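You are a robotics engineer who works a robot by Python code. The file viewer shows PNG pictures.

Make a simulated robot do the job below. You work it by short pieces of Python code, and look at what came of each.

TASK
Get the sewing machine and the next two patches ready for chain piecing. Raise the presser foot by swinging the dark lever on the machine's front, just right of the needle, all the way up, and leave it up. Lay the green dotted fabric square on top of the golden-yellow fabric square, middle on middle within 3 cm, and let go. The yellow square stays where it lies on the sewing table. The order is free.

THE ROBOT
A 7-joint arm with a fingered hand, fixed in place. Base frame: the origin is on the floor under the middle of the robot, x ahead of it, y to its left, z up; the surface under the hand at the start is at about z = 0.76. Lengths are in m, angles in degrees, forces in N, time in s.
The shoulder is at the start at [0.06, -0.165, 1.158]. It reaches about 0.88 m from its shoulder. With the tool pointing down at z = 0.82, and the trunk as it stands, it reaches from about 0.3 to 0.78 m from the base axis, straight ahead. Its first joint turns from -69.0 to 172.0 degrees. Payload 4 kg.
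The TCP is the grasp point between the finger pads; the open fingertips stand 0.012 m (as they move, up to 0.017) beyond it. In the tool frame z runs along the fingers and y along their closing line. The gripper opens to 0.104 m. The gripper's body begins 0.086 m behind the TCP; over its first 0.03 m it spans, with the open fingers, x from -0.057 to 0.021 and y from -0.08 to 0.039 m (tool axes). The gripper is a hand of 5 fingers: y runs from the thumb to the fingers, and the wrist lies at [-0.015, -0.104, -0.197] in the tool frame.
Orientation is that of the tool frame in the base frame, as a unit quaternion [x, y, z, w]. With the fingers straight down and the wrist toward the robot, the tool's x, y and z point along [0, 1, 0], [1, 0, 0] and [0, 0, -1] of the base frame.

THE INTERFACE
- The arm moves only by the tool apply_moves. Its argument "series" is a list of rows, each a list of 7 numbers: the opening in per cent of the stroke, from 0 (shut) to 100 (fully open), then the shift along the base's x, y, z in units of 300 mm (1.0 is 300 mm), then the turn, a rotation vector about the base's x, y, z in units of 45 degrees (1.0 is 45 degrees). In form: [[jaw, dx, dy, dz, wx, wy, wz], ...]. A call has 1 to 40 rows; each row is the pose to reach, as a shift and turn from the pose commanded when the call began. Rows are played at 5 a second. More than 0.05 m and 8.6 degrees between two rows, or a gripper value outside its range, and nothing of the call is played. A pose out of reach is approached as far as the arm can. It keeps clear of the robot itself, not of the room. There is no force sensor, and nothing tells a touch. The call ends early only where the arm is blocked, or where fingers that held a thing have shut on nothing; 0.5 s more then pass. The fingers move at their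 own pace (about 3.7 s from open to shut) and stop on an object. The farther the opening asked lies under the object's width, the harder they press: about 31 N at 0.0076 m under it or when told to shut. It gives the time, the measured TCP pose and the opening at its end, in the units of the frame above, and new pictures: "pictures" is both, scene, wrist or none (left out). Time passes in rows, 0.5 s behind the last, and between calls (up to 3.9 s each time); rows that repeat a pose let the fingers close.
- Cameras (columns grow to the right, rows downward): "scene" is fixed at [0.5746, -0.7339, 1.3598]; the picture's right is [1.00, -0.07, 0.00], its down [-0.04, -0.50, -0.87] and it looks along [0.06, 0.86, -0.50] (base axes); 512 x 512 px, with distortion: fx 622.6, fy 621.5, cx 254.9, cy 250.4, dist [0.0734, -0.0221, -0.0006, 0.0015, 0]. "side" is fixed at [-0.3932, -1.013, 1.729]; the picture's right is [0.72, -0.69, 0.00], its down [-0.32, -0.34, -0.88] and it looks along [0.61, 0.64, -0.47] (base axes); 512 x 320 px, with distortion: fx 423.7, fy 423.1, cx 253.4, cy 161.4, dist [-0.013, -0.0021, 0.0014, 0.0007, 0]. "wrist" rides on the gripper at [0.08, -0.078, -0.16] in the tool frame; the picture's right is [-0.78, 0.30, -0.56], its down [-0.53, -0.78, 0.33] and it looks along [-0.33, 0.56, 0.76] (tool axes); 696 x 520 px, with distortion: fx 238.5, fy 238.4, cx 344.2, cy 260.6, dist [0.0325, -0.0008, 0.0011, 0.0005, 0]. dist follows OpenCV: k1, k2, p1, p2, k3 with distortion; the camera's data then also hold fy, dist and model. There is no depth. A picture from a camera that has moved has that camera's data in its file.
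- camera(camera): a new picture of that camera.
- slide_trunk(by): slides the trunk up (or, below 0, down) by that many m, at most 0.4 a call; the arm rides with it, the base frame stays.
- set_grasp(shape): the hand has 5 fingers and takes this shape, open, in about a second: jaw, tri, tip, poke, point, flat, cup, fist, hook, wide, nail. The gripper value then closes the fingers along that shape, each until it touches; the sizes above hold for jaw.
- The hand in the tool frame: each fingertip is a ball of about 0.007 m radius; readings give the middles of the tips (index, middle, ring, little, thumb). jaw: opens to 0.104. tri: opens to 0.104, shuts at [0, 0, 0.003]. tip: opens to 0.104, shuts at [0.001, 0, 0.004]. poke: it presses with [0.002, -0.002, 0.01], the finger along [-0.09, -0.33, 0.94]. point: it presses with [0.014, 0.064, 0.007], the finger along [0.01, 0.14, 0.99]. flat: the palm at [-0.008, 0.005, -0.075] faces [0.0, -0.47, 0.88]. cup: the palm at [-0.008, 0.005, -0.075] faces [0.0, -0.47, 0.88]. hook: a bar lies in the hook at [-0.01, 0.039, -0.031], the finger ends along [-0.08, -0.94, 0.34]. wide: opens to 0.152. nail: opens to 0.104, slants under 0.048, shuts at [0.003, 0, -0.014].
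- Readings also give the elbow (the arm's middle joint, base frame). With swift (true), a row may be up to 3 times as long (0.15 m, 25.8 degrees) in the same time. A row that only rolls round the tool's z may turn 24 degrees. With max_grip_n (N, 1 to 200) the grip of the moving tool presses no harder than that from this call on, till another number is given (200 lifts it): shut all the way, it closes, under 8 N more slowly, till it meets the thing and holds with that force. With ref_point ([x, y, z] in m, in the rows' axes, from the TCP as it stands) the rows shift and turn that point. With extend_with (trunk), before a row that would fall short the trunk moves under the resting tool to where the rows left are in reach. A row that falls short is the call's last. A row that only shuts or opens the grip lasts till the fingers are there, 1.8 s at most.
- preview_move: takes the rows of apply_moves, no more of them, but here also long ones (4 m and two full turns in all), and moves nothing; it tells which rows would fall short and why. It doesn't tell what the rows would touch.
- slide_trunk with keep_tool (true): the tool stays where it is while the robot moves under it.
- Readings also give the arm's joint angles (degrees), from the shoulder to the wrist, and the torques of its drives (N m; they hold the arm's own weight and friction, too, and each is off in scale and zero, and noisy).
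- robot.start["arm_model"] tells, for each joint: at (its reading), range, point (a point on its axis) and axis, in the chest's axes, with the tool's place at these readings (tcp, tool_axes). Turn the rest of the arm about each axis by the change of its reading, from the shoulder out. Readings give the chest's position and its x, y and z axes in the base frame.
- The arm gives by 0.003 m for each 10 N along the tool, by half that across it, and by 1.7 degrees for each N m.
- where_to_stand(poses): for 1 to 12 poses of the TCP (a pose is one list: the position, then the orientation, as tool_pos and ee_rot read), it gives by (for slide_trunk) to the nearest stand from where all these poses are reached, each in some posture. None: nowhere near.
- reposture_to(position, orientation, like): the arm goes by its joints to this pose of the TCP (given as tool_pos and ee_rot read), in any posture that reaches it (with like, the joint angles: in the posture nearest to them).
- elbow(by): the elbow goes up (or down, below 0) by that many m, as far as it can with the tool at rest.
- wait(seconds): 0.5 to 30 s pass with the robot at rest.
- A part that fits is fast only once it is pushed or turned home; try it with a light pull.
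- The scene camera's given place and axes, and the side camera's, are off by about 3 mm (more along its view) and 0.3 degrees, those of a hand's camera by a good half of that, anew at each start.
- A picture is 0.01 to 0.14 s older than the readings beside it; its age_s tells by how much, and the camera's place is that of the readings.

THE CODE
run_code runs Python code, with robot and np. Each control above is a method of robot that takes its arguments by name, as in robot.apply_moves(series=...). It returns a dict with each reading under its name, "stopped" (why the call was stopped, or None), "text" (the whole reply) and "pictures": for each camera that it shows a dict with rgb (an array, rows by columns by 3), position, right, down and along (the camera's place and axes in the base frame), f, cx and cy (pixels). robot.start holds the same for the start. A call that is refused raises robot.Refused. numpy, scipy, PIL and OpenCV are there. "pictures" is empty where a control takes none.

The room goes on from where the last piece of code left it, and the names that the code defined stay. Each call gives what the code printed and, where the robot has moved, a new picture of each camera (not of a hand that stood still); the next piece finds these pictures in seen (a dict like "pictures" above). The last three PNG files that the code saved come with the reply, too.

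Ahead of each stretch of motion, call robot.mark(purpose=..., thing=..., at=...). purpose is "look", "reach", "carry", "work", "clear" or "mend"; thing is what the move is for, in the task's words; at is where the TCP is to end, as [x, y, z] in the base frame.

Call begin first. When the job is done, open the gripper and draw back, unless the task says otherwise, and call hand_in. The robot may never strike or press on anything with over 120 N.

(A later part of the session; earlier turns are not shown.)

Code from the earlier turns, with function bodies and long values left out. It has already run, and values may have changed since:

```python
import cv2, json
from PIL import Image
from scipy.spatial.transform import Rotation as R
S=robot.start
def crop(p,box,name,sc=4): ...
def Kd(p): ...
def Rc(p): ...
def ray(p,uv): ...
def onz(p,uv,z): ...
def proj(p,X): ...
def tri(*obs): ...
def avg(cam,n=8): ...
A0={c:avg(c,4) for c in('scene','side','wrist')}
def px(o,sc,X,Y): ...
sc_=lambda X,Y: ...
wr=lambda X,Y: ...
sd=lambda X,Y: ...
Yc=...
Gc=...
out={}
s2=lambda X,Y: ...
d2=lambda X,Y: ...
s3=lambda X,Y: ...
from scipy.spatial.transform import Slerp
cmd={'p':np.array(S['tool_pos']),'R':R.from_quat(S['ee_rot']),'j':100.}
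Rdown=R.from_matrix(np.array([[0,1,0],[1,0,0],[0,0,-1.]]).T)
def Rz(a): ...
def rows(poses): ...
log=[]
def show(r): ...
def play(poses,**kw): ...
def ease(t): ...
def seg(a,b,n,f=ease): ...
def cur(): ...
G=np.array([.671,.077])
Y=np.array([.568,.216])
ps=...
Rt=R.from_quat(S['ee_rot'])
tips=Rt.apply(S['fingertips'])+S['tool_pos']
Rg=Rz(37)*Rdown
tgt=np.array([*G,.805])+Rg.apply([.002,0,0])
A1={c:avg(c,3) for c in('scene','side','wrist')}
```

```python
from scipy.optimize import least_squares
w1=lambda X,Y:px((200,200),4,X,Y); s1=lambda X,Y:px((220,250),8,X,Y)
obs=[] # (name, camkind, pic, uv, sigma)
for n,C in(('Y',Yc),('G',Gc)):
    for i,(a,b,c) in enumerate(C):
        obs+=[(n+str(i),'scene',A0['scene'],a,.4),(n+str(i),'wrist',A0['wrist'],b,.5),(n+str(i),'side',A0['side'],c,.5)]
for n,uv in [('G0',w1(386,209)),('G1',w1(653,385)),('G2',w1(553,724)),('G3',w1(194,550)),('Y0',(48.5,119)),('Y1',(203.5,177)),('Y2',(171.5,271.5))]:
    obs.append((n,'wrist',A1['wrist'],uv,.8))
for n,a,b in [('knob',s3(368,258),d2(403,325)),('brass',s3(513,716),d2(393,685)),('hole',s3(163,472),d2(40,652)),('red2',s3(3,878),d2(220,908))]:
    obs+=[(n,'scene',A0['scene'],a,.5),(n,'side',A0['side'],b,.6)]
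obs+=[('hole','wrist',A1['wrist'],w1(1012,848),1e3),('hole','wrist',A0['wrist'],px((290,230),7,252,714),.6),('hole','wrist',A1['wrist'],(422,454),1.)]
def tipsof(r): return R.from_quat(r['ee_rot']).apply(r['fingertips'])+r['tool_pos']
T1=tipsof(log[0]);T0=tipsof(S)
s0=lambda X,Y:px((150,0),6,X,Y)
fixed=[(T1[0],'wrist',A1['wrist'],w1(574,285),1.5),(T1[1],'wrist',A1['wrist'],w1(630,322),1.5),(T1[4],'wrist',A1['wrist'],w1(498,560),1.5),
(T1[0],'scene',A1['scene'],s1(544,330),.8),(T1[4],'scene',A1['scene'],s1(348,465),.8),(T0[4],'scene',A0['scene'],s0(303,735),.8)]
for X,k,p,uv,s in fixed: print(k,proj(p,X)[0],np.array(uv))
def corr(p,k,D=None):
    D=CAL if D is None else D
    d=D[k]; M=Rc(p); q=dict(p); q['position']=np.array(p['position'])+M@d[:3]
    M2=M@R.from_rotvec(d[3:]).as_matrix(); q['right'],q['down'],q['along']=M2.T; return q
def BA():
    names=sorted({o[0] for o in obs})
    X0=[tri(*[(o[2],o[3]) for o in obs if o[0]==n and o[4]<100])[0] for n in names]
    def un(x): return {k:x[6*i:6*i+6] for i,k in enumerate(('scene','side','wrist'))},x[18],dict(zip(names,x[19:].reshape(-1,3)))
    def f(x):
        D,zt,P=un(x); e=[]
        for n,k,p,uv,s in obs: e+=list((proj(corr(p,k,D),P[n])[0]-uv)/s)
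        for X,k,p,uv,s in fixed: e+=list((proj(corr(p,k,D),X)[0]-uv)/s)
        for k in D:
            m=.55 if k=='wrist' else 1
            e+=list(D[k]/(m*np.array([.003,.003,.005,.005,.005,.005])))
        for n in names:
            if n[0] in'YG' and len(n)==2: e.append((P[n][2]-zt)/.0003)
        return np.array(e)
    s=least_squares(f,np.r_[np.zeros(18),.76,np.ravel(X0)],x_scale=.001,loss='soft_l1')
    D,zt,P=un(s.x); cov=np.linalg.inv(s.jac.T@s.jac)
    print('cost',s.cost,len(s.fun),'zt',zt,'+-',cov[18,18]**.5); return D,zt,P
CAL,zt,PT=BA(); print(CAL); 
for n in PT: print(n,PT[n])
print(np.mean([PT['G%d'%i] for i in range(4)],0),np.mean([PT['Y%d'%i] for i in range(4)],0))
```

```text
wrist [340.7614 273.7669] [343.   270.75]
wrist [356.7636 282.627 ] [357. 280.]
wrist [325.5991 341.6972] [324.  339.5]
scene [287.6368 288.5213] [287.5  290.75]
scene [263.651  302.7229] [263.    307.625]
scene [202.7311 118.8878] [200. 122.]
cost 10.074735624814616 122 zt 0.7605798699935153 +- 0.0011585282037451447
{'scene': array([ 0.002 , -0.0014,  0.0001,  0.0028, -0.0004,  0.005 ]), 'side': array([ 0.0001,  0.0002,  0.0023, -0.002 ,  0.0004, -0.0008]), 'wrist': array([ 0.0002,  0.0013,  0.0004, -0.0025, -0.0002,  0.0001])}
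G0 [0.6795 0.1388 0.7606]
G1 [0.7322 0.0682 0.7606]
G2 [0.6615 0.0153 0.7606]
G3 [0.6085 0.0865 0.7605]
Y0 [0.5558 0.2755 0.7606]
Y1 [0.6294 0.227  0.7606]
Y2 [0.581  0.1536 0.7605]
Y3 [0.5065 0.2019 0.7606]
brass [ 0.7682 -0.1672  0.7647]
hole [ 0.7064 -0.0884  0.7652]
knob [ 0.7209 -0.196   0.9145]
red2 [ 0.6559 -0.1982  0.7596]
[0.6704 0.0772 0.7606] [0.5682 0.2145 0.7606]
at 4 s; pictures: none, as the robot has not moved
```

```python
G=np.array([.6704,.0772]);Y=np.array([.5682,.2145])
Rg2=Rg*R.from_euler('x',-1.5,degrees=True)
tgt=np.array([*G,.7683])+Rg.apply([.001,.001,0])
robot.mark(purpose='reach',thing='green dotted fabric square',at=tgt.tolist())
r=play(seg(cur(),(43,tgt,Rg2),6,f=lambda t:1-(1-t)**2))
A2={c:avg(c,2) for c in('scene','wrist')}
crop(A2['wrist'],(240,210,440,410),'a.png',5)
crop(A2['scene'],(220,260,340,360),'b.png',8)
```

```text
t 5.2
stopped None
tool_pos [0.6707, 0.0805, 0.7726]
ee_rot [0.445, 0.895, 0.014, 0.006]
finger_gap 0.0453
fingertips [[0.0058, 0.0276, 0.0045], [-0.0105, 0.0299, 0.0031], [-0.0264, 0.0305, 0.0003], [-0.0435, 0.032, -0.012], [0.0001, -0.0301, 0.0027]]
joint angles [71.2, 13.4, -91.8, 62.0, -117.0, 39.0, -158.9]
joint torques [18.72, -1.45, 4.76, -0.32, -0.12, -0.41, -0.23]
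elbow [0.3779, -0.2225, 1.0534]
chest position [0.0037, -0.0017, 1.1573]
cmd [0.6706 0.0786 0.7683] err [0.0001 0.0019 0.0043] [ 0.2253 -0.1347  0.1275]
at 5 s; pictures: scene, wrist, side, a.png, b.png
```

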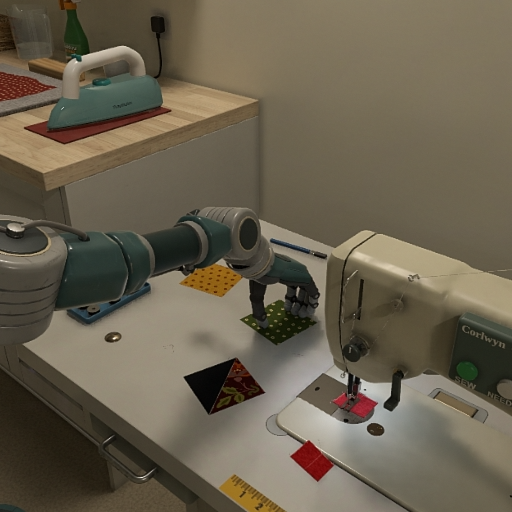

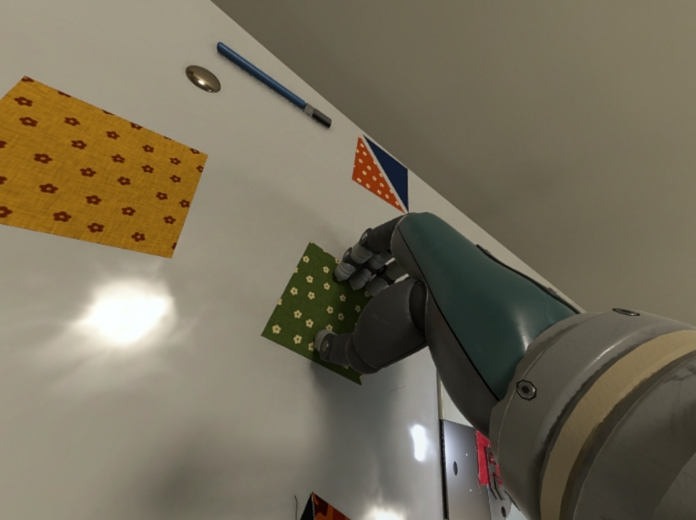

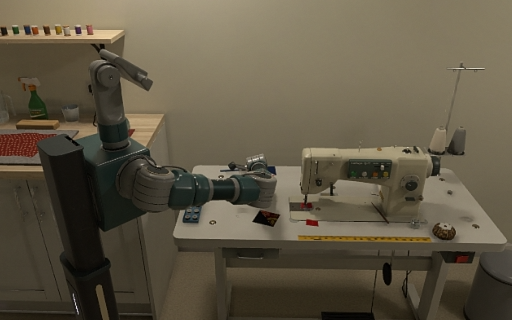

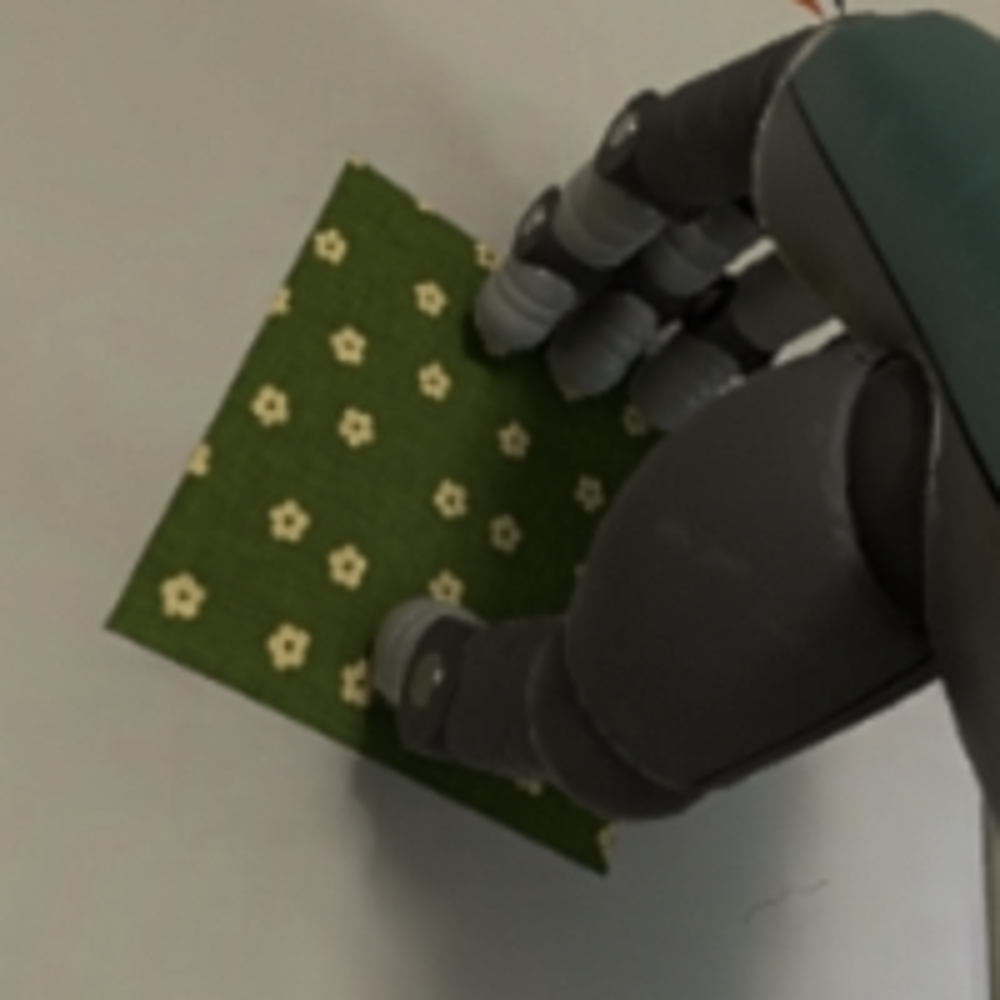

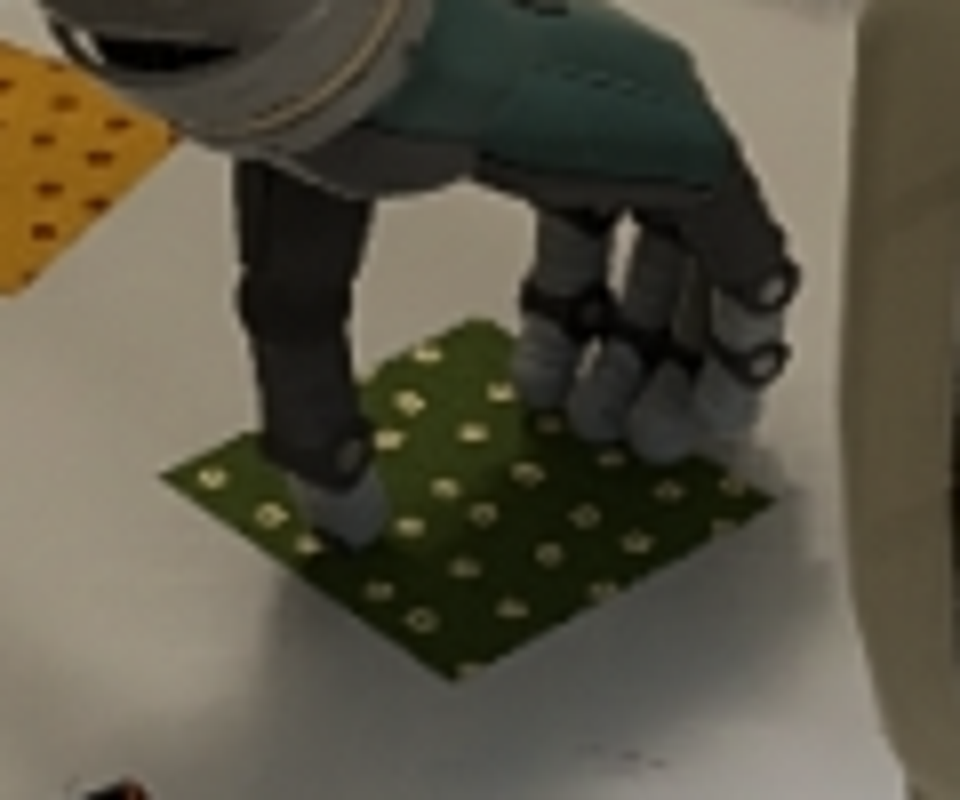

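```python
r=play([(0,cmd['p'],cmd['R'])]*2)
A3={c:avg(c,2) for c in('scene','wrist')}
crop(A3['wrist'],(240,210,440,410),'a.png',5)
crop(A3['scene'],(220,260,340,360),'b.png',8)
```

```text
t 7.7
stopped None
tool_pos [0.6709, 0.0804, 0.7727]
ee_rot [0.445, 0.895, 0.014, 0.006]
finger_gap 0.0
fingertips [[0.0063, 0.0037, 0.0052], [-0.0112, 0.002, 0.0049], [-0.0273, -0.0001, 0.0014], [-0.0431, 0.0024, -0.012], [0.0, -0.0047, 0.0037]]
joint angles [71.2, 13.4, -91.8, 62.0, -117.1, 38.9, -158.9]
joint torques [18.03, -0.76, 4.75, 0.07, -0.27, -0.65, -0.19]
elbow [0.3779, -0.2225, 1.0534]
chest position [0.0036, -0.0018, 1.1572]
cmd [0.6706 0.0786 0.7683] err [0.0003 0.0018 0.0044] [ 0.2253 -0.1347  0.1275]
at 10 s; pictures: scene, wrist, side, a.png, b.png
```

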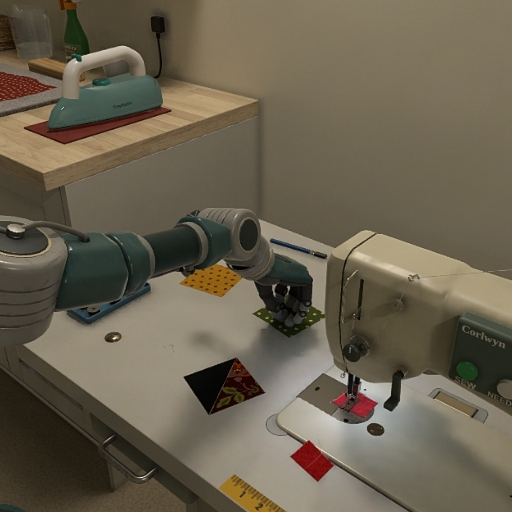

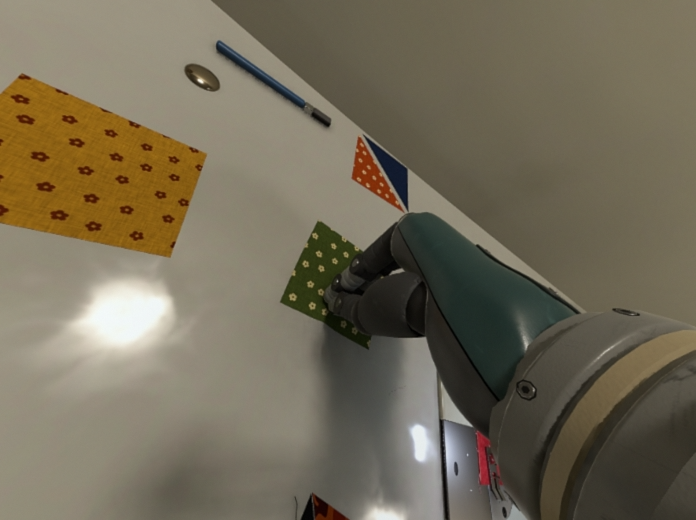

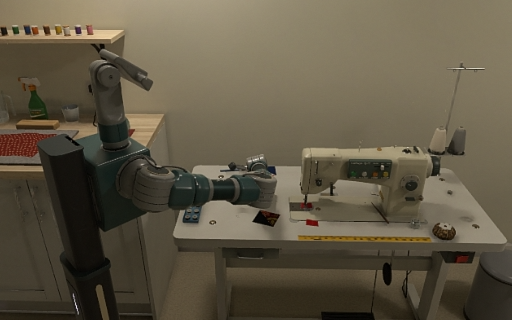

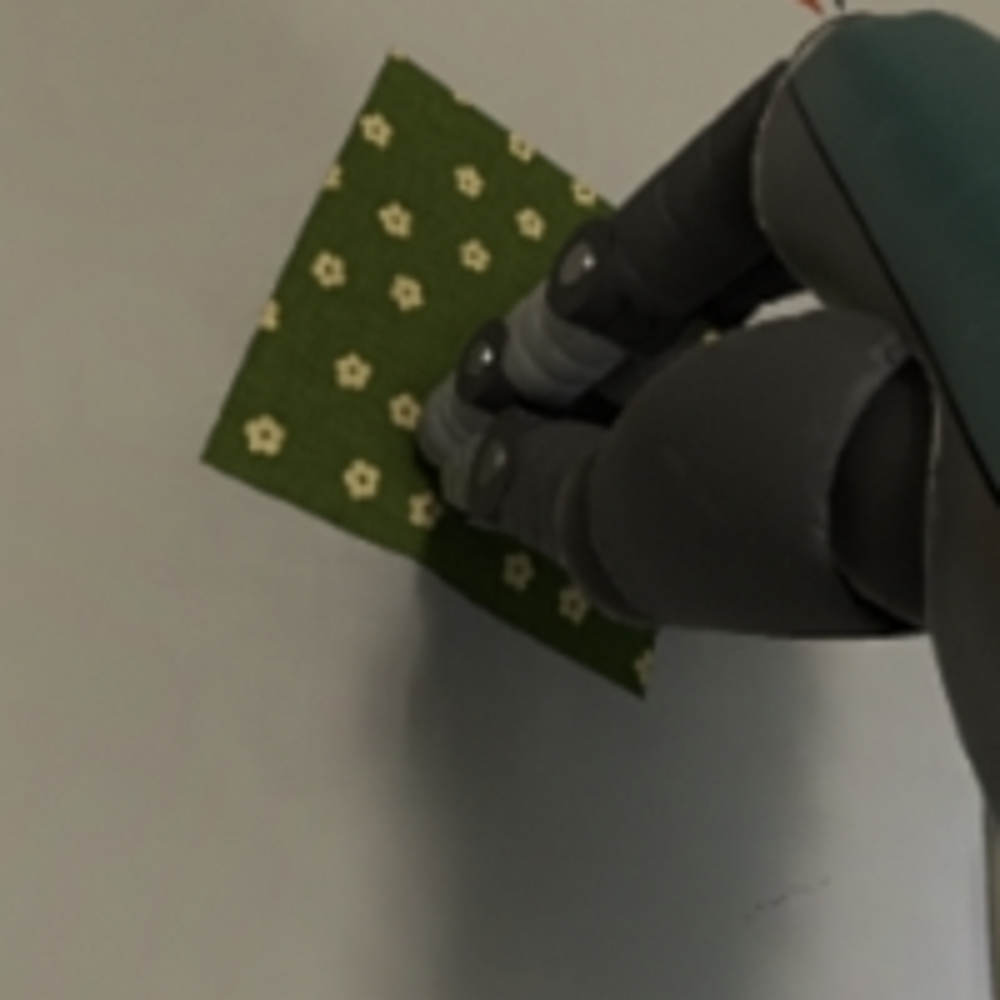

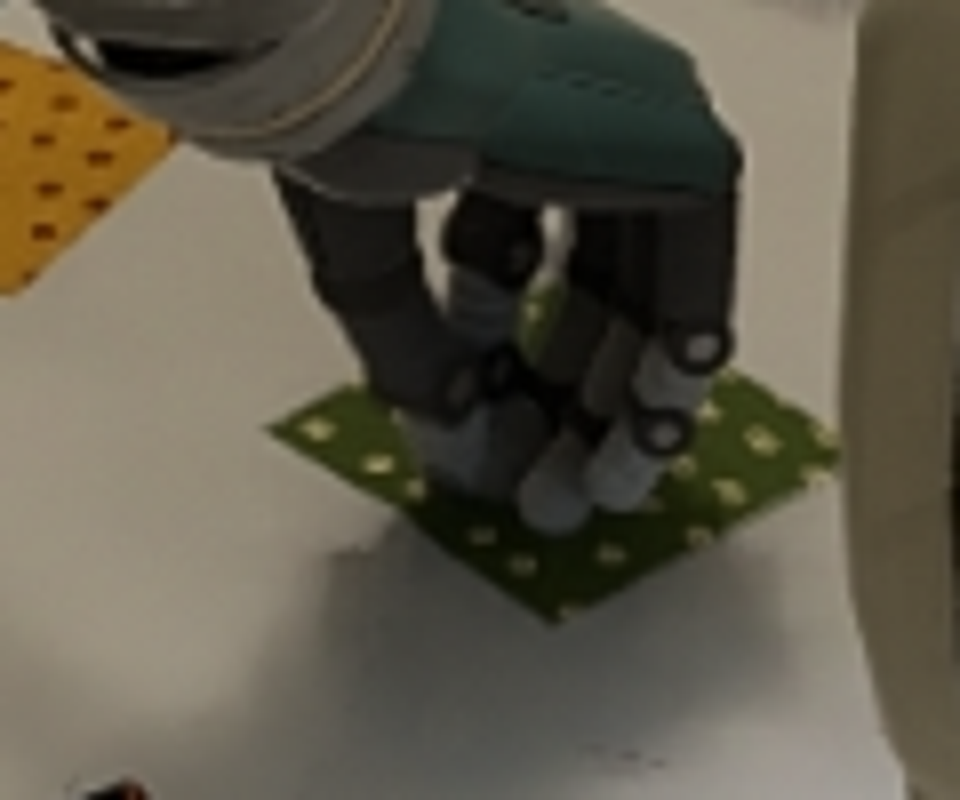

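```python
w3=lambda X,Y:px((240,210),5,X,Y); s4=lambda X,Y:px((220,260),8,X,Y)
W=corr(A3['wrist'],'wrist');SC=corr(A0['scene'],'scene');SD=corr(A0['side'],'side')
c=[onz(W,w3(*u),.7605) for u in[(393,46),(200,460),(645,699)]];print(c,(c[0]+c[2])/2)
c2=[onz(SC,s4(*u),.7605) for u in[(260,428),(553,628)]];print(c2)
W2=corr(A2['wrist'],'wrist');print([onz(W2,w3(*u),.7605) for u in[(353,155),(104,627),(607,877)]])
for r_ in log: print(tipsof(r_)[:,2],R.from_quat(r_['ee_rot']).as_matrix()[2])
def overlay(p,box,name,sc,pts,rad=None,col=(255,0,0)):
    im=np.array(Image.fromarray(p['rgb']).crop(box).resize(((box[2]-box[0])*sc,(box[3]-box[1])*sc),Image.BICUBIC))
    im=(255*(im/255.)**.7).astype(np.uint8)
    for X in pts:
        u=(proj(p,X)[0]+.5-box[:2])*sc; d=(X-p['position'])@p['along']
        cv2.circle(im,tuple(int(a) for a in u),2,col,-1)
        if rad: cv2.circle(im,tuple(int(a) for a in u),int(rad/d*p['f']*sc),col,1)
    Image.fromarray(im).save(name)
overlay(corr(A0['scene'],'scene'),(180,90,310,140),'a.png',10,T0,.007)
overlay(corr(A1['scene'],'scene'),(245,265,330,325),'b.png',14,T1,.007)
overlay(corr(A1['wrist'],'wrist'),(300,245,400,365),'c.png',8,T1,.007)
```

```text
[array([0.6994, 0.1564, 0.7605]), array([0.6305, 0.1011, 0.7605]), array([0.6838, 0.0323, 0.7605])] [0.6916 0.0943 0.7605]
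[array([0.6301, 0.1013, 0.7605]), array([0.6821, 0.0309, 0.7605])]
[array([0.6797, 0.1379, 0.7605]), array([0.6086, 0.0856, 0.7605]), array([0.6616, 0.0143, 0.7605])]
[0.8012 0.8017 0.8054 0.8177 0.8034] [-0.0009  0.0027 -1.    ]
[0.769  0.7704 0.7732 0.7855 0.769 ] [ 0.0017  0.0304 -0.9995]
[0.7676 0.7678 0.7713 0.7847 0.7689] [ 0.0017  0.0304 -0.9995]
at 10 s; pictures: a.png, b.png, c.png
```

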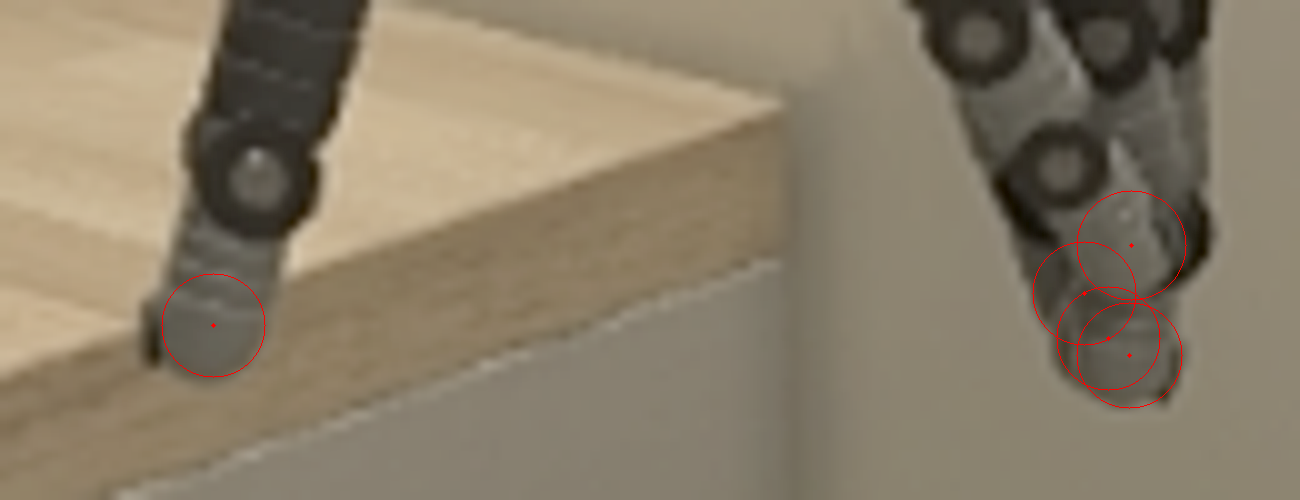

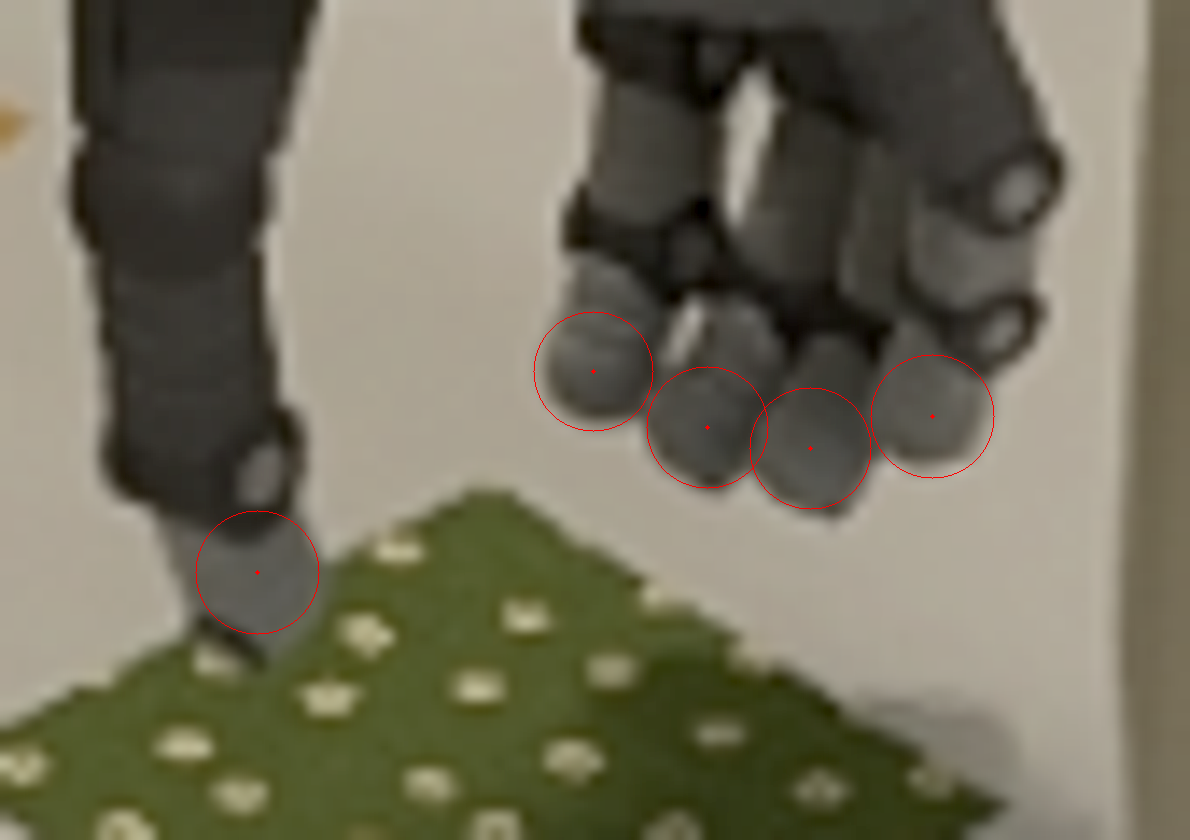

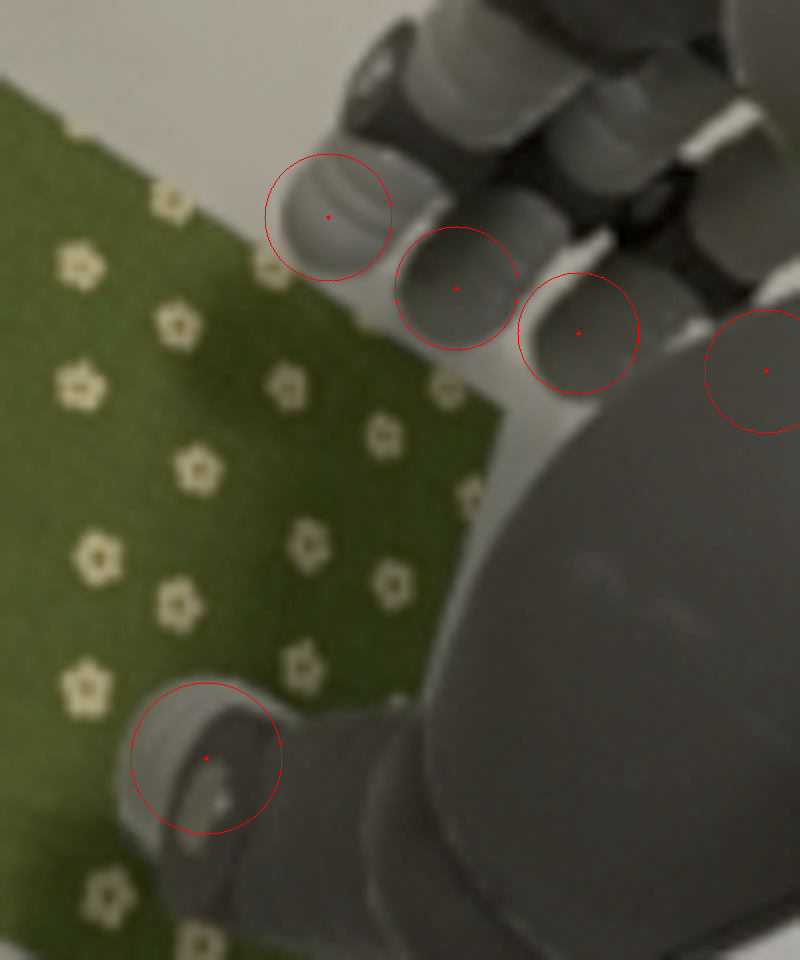

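```python
G=np.array([.6912,.0945])
Rg=Rz(38)*Rdown; Rg3=Rg*R.from_euler('x',.6,degrees=True)
tgt=np.array([*G,.7640])
robot.mark(purpose='mend',thing='green dotted fabric square',at=[*G.tolist(),.771])
p0=cmd['p'].copy()
up=(0,p0+[0,0,.014],cmd['R'])
ps=seg(cur(),up,2,f=lambda t:t)
mid=(50,np.array([*G,.783]),Rg3)
q=seg(up,mid,10); ps+=[(min(50,7*(i+1)),p+[0,0,.004*np.sin(np.pi*(i+1)/10)],Rr) for i,(j,p,Rr) in enumerate(q)]
ps+=seg(mid,(50,tgt,Rg3),5,f=lambda t:1-(1-t)**2)
ps+=[(34,tgt,Rg3)]
r=play(ps)
A4={c:avg(c,2) for c in('scene','wrist')}
crop(A4['wrist'],(240,210,440,410),'a.png',5)
crop(A4['scene'],(220,260,340,360),'b.png',8)
```

```text
t 15.6
stopped stopped in row 18: the held thing left the tool; the commanded pose is now the measured one
tool_pos [0.6905, 0.0983, 0.7733]
ee_rot [0.437, 0.9, 0.002, -0.001]
finger_gap 0.04
fingertips [[0.007, 0.0308, 0.0051], [-0.0112, 0.0279, 0.0042], [-0.0274, 0.025, 0.0002], [-0.0431, 0.0279, -0.0121], [0.0003, -0.0283, 0.0034]]
joint angles [71.6, 6.3, -90.3, 49.6, -108.9, 39.6, -169.9]
joint torques [19.55, -1.32, 4.07, 0.48, -0.16, -0.39, -0.18]
elbow [0.3836, -0.1825, 1.0509]
chest position [0.0042, -0.0015, 1.157]
cmd [0.6912 0.0945 0.764 ] err [-0.0007  0.0038  0.0093] [ 0.6263 -0.4696  0.2006]
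at 16 s; pictures: scene, wrist, side, a.png, b.png
```

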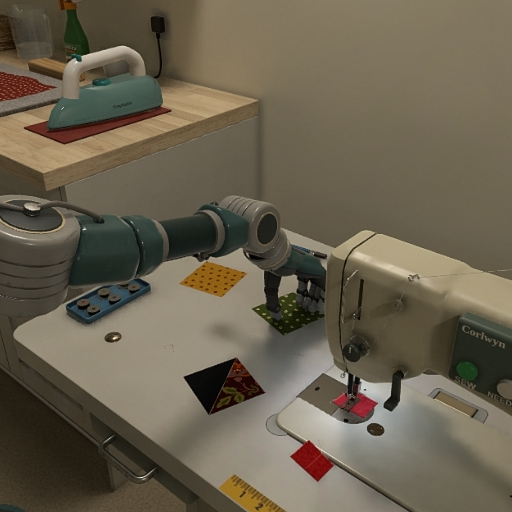

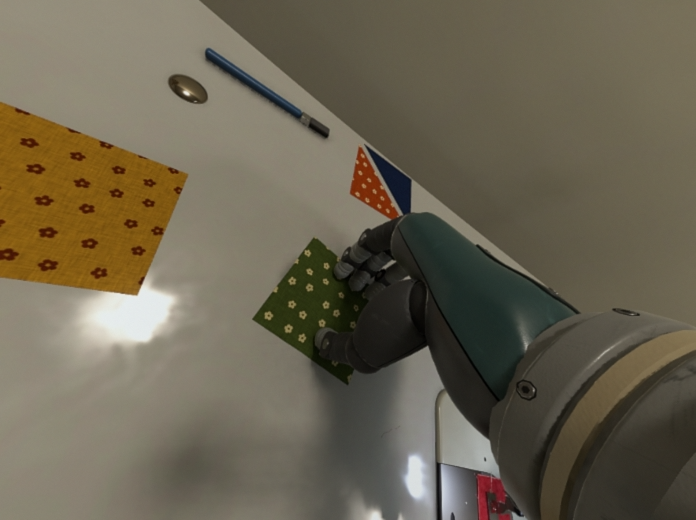

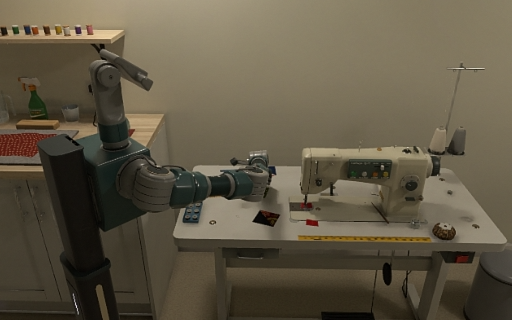

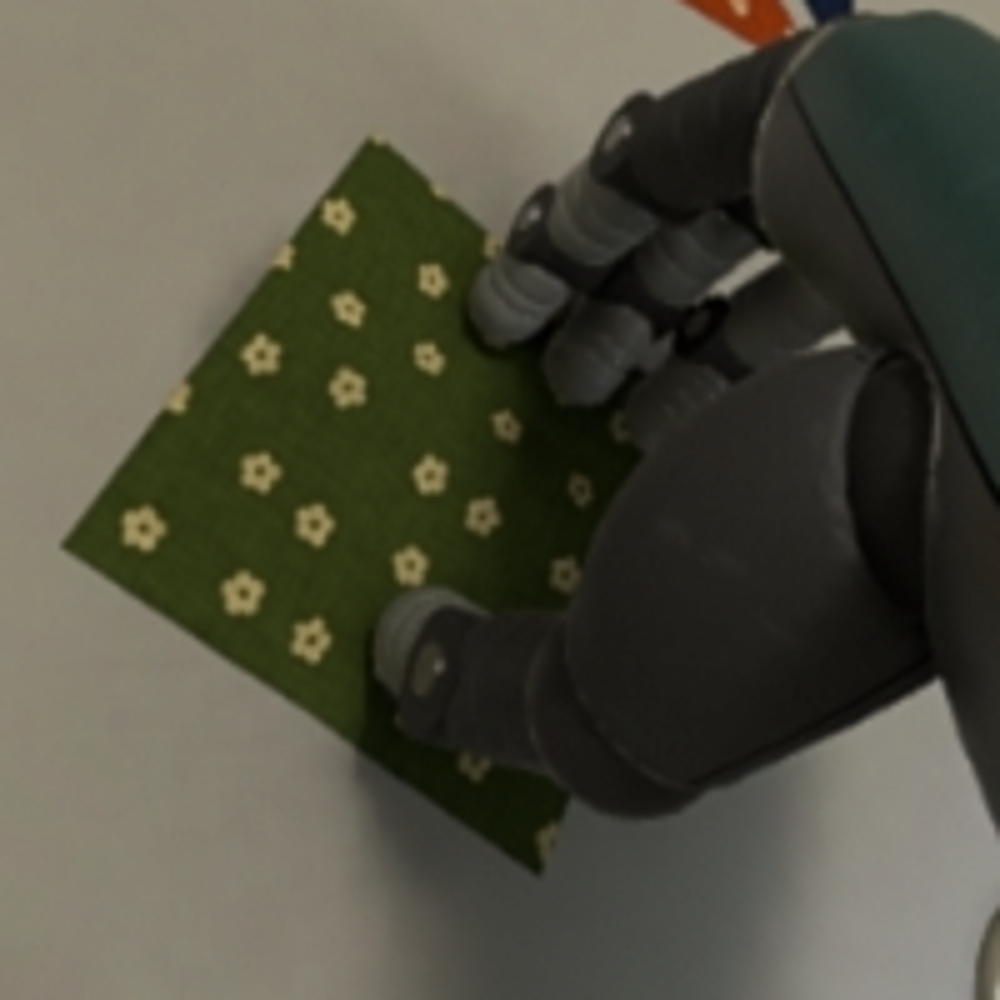

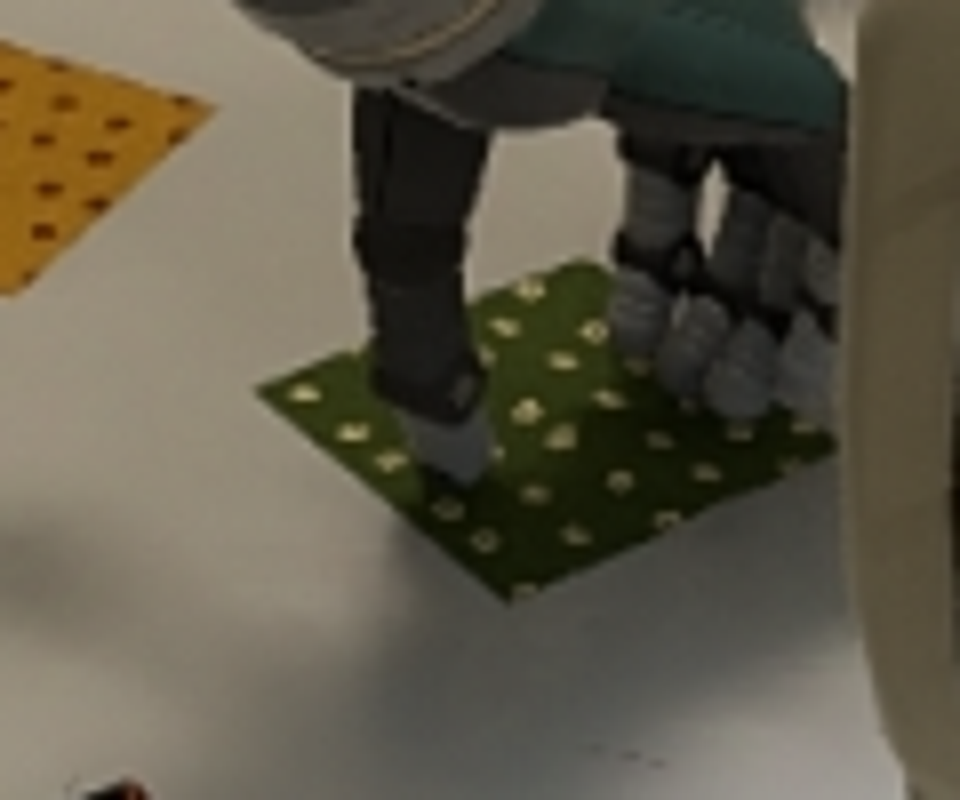

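```python
def sync(r):
    cmd['p']=np.array(r['tool_pos']);cmd['R']=R.from_quat(r['ee_rot'])
sync(r)
_play=play
def play(poses,**kw):
    r=_play(poses,**kw)
    if r['stopped']: sync(r)
    return r
tgt=cmd['p']+[0,-.002,-.0065]
robot.mark(purpose='reach',thing='green dotted fabric square',at=cmd['p'].tolist())
r=play([(34,tgt,cmd['R']),(0,tgt,cmd['R']),(0,tgt,cmd['R'])])
A4={c:avg(c,2) for c in('scene','wrist')}
crop(A4['wrist'],(240,210,440,410),'a.png',5)
crop(A4['scene'],(220,260,340,360),'b.png',8)
```

```text
t 18.2
stopped None
tool_pos [0.6928, 0.0975, 0.7718]
ee_rot [0.436, 0.9, 0.0, -0.001]
finger_gap 0.0
fingertips [[0.0059, 0.0024, 0.0037], [-0.0108, 0.0003, 0.004], [-0.0264, -0.0012, 0.0001], [-0.0431, 0.0019, -0.0122], [-0.0001, -0.0082, 0.0027]]
joint angles [71.4, 5.8, -90.0, 48.1, -108.0, 39.6, -171.5]
joint torques [13.01, 0.34, 1.24, -0.98, -0.29, 0.17, -0.22]
elbow [0.3842, -0.1797, 1.0534]
chest position [0.0011, -0.0024, 1.1583]
cmd [0.6905 0.0963 0.7668] err [0.0023 0.0012 0.005 ] [-0.206   0.0999  0.1033]
at 18 s; pictures: scene, wrist, side, a.png, b.png
```

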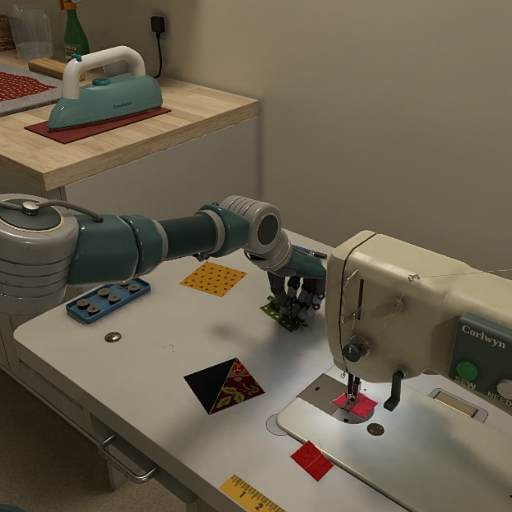

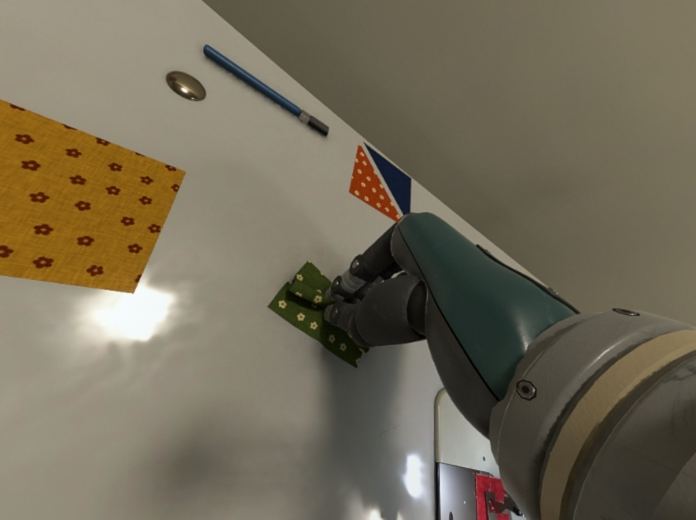

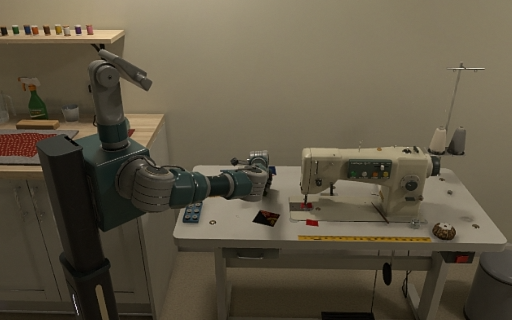

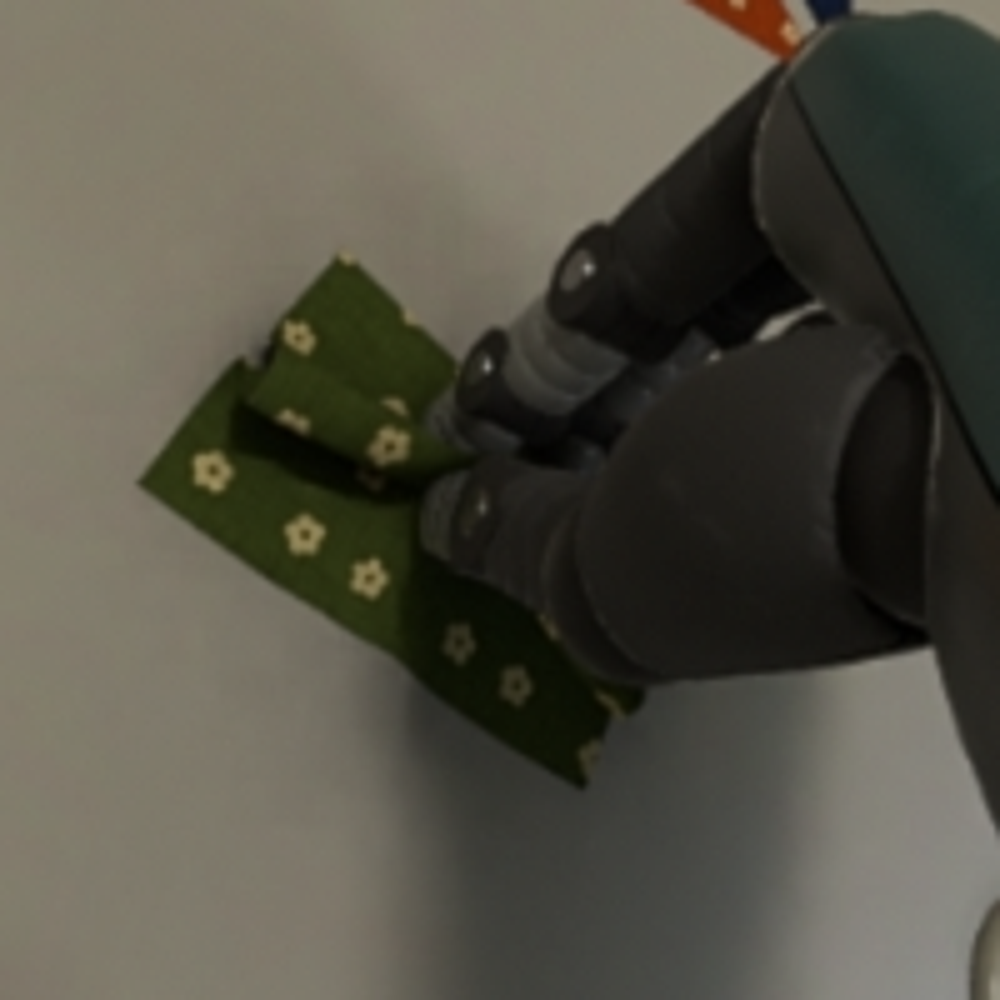

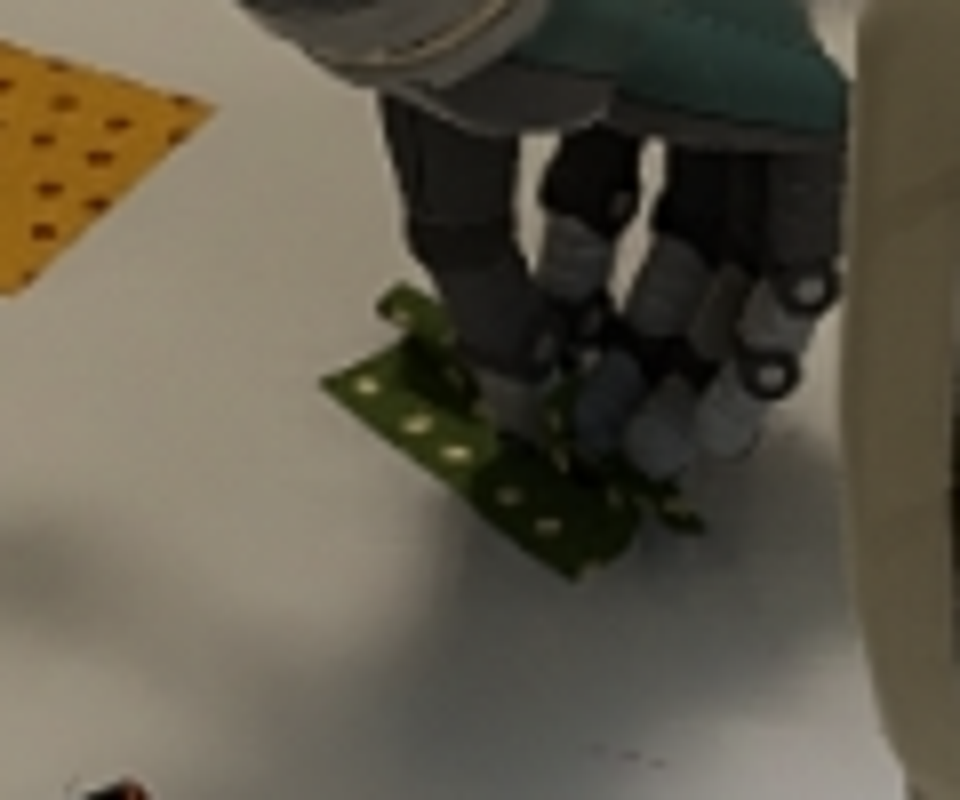

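```python
W=corr(A4['wrist'],'wrist')
c=[onz(W,w3(*u),.7615) for u in[(342,250),(137,483),(585,789)]];print(c,(c[0]+c[2])/2,np.degrees(np.arctan2(*(c[1]-c[2])[1::-1]))-90)
lift=(0,np.array([.680,.107,.825]),Rz(39)*Rdown)
ps=seg(cur(),lift,6)
print(robot.preview_move(series=rows(ps+[(0,[*Y,.82],Rz(51)*Rdown),(0,[*Y,.775],Rz(51)*Rdown)]))['text'])
robot.mark(purpose='carry',thing='green dotted fabric square',at=[*Y.tolist(),.776])
p0=cmd['p'].copy()
ps=[(j,np.r_[p0[:2]+(lift[1]-p0)[:2]*((i+1)/6)**3,p[2]],Rr) for i,(j,p,Rr) in enumerate(ps)]
r=play(ps)
A5={c:avg(c,2) for c in('scene','wrist')}
crop(A5['wrist'],(240,210,440,410),'a.png',5)
crop(A5['scene'],(220,240,340,340),'b.png',8)
```

```text
[array([0.6908, 0.1389, 0.7615]), array([0.6439, 0.1168, 0.7615]), array([0.6901, 0.0427, 0.7615])] [0.6905 0.0908 0.7615] 32.002266694784325
every row is in reach
fingertips at the last pose, as now bent (base frame): [[0.567, 0.219, 0.769], [0.577, 0.207, 0.769], [0.59, 0.195, 0.773], [0.604, 0.188, 0.785], [0.564, 0.207, 0.77]]
t 19.9
stopped None
tool_pos [0.682, 0.1051, 0.8238]
ee_rot [0.433, 0.901, -0.005, -0.001]
finger_gap 0.0
fingertips [[0.0059, 0.0024, 0.0037], [-0.0108, 0.0003, 0.004], [-0.0264, -0.0012, 0.0001], [-0.0431, 0.0019, -0.0122], [-0.0001, -0.0082, 0.0027]]
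joint angles [76.4, 8.8, -90.4, 57.9, -109.9, 45.3, -164.3]
joint torques [21.37, -2.05, 6.97, 0.03, -0.19, -0.75, -0.22]
elbow [0.3894, -0.1989, 1.0777]
chest position [0.0055, -0.0005, 1.1583]
cmd [0.68  0.107 0.825] err [ 0.002  -0.0019 -0.0012] [-0.468   0.3502 -0.3357]
at 20 s; pictures: scene, wrist, side, a.png, b.png
```

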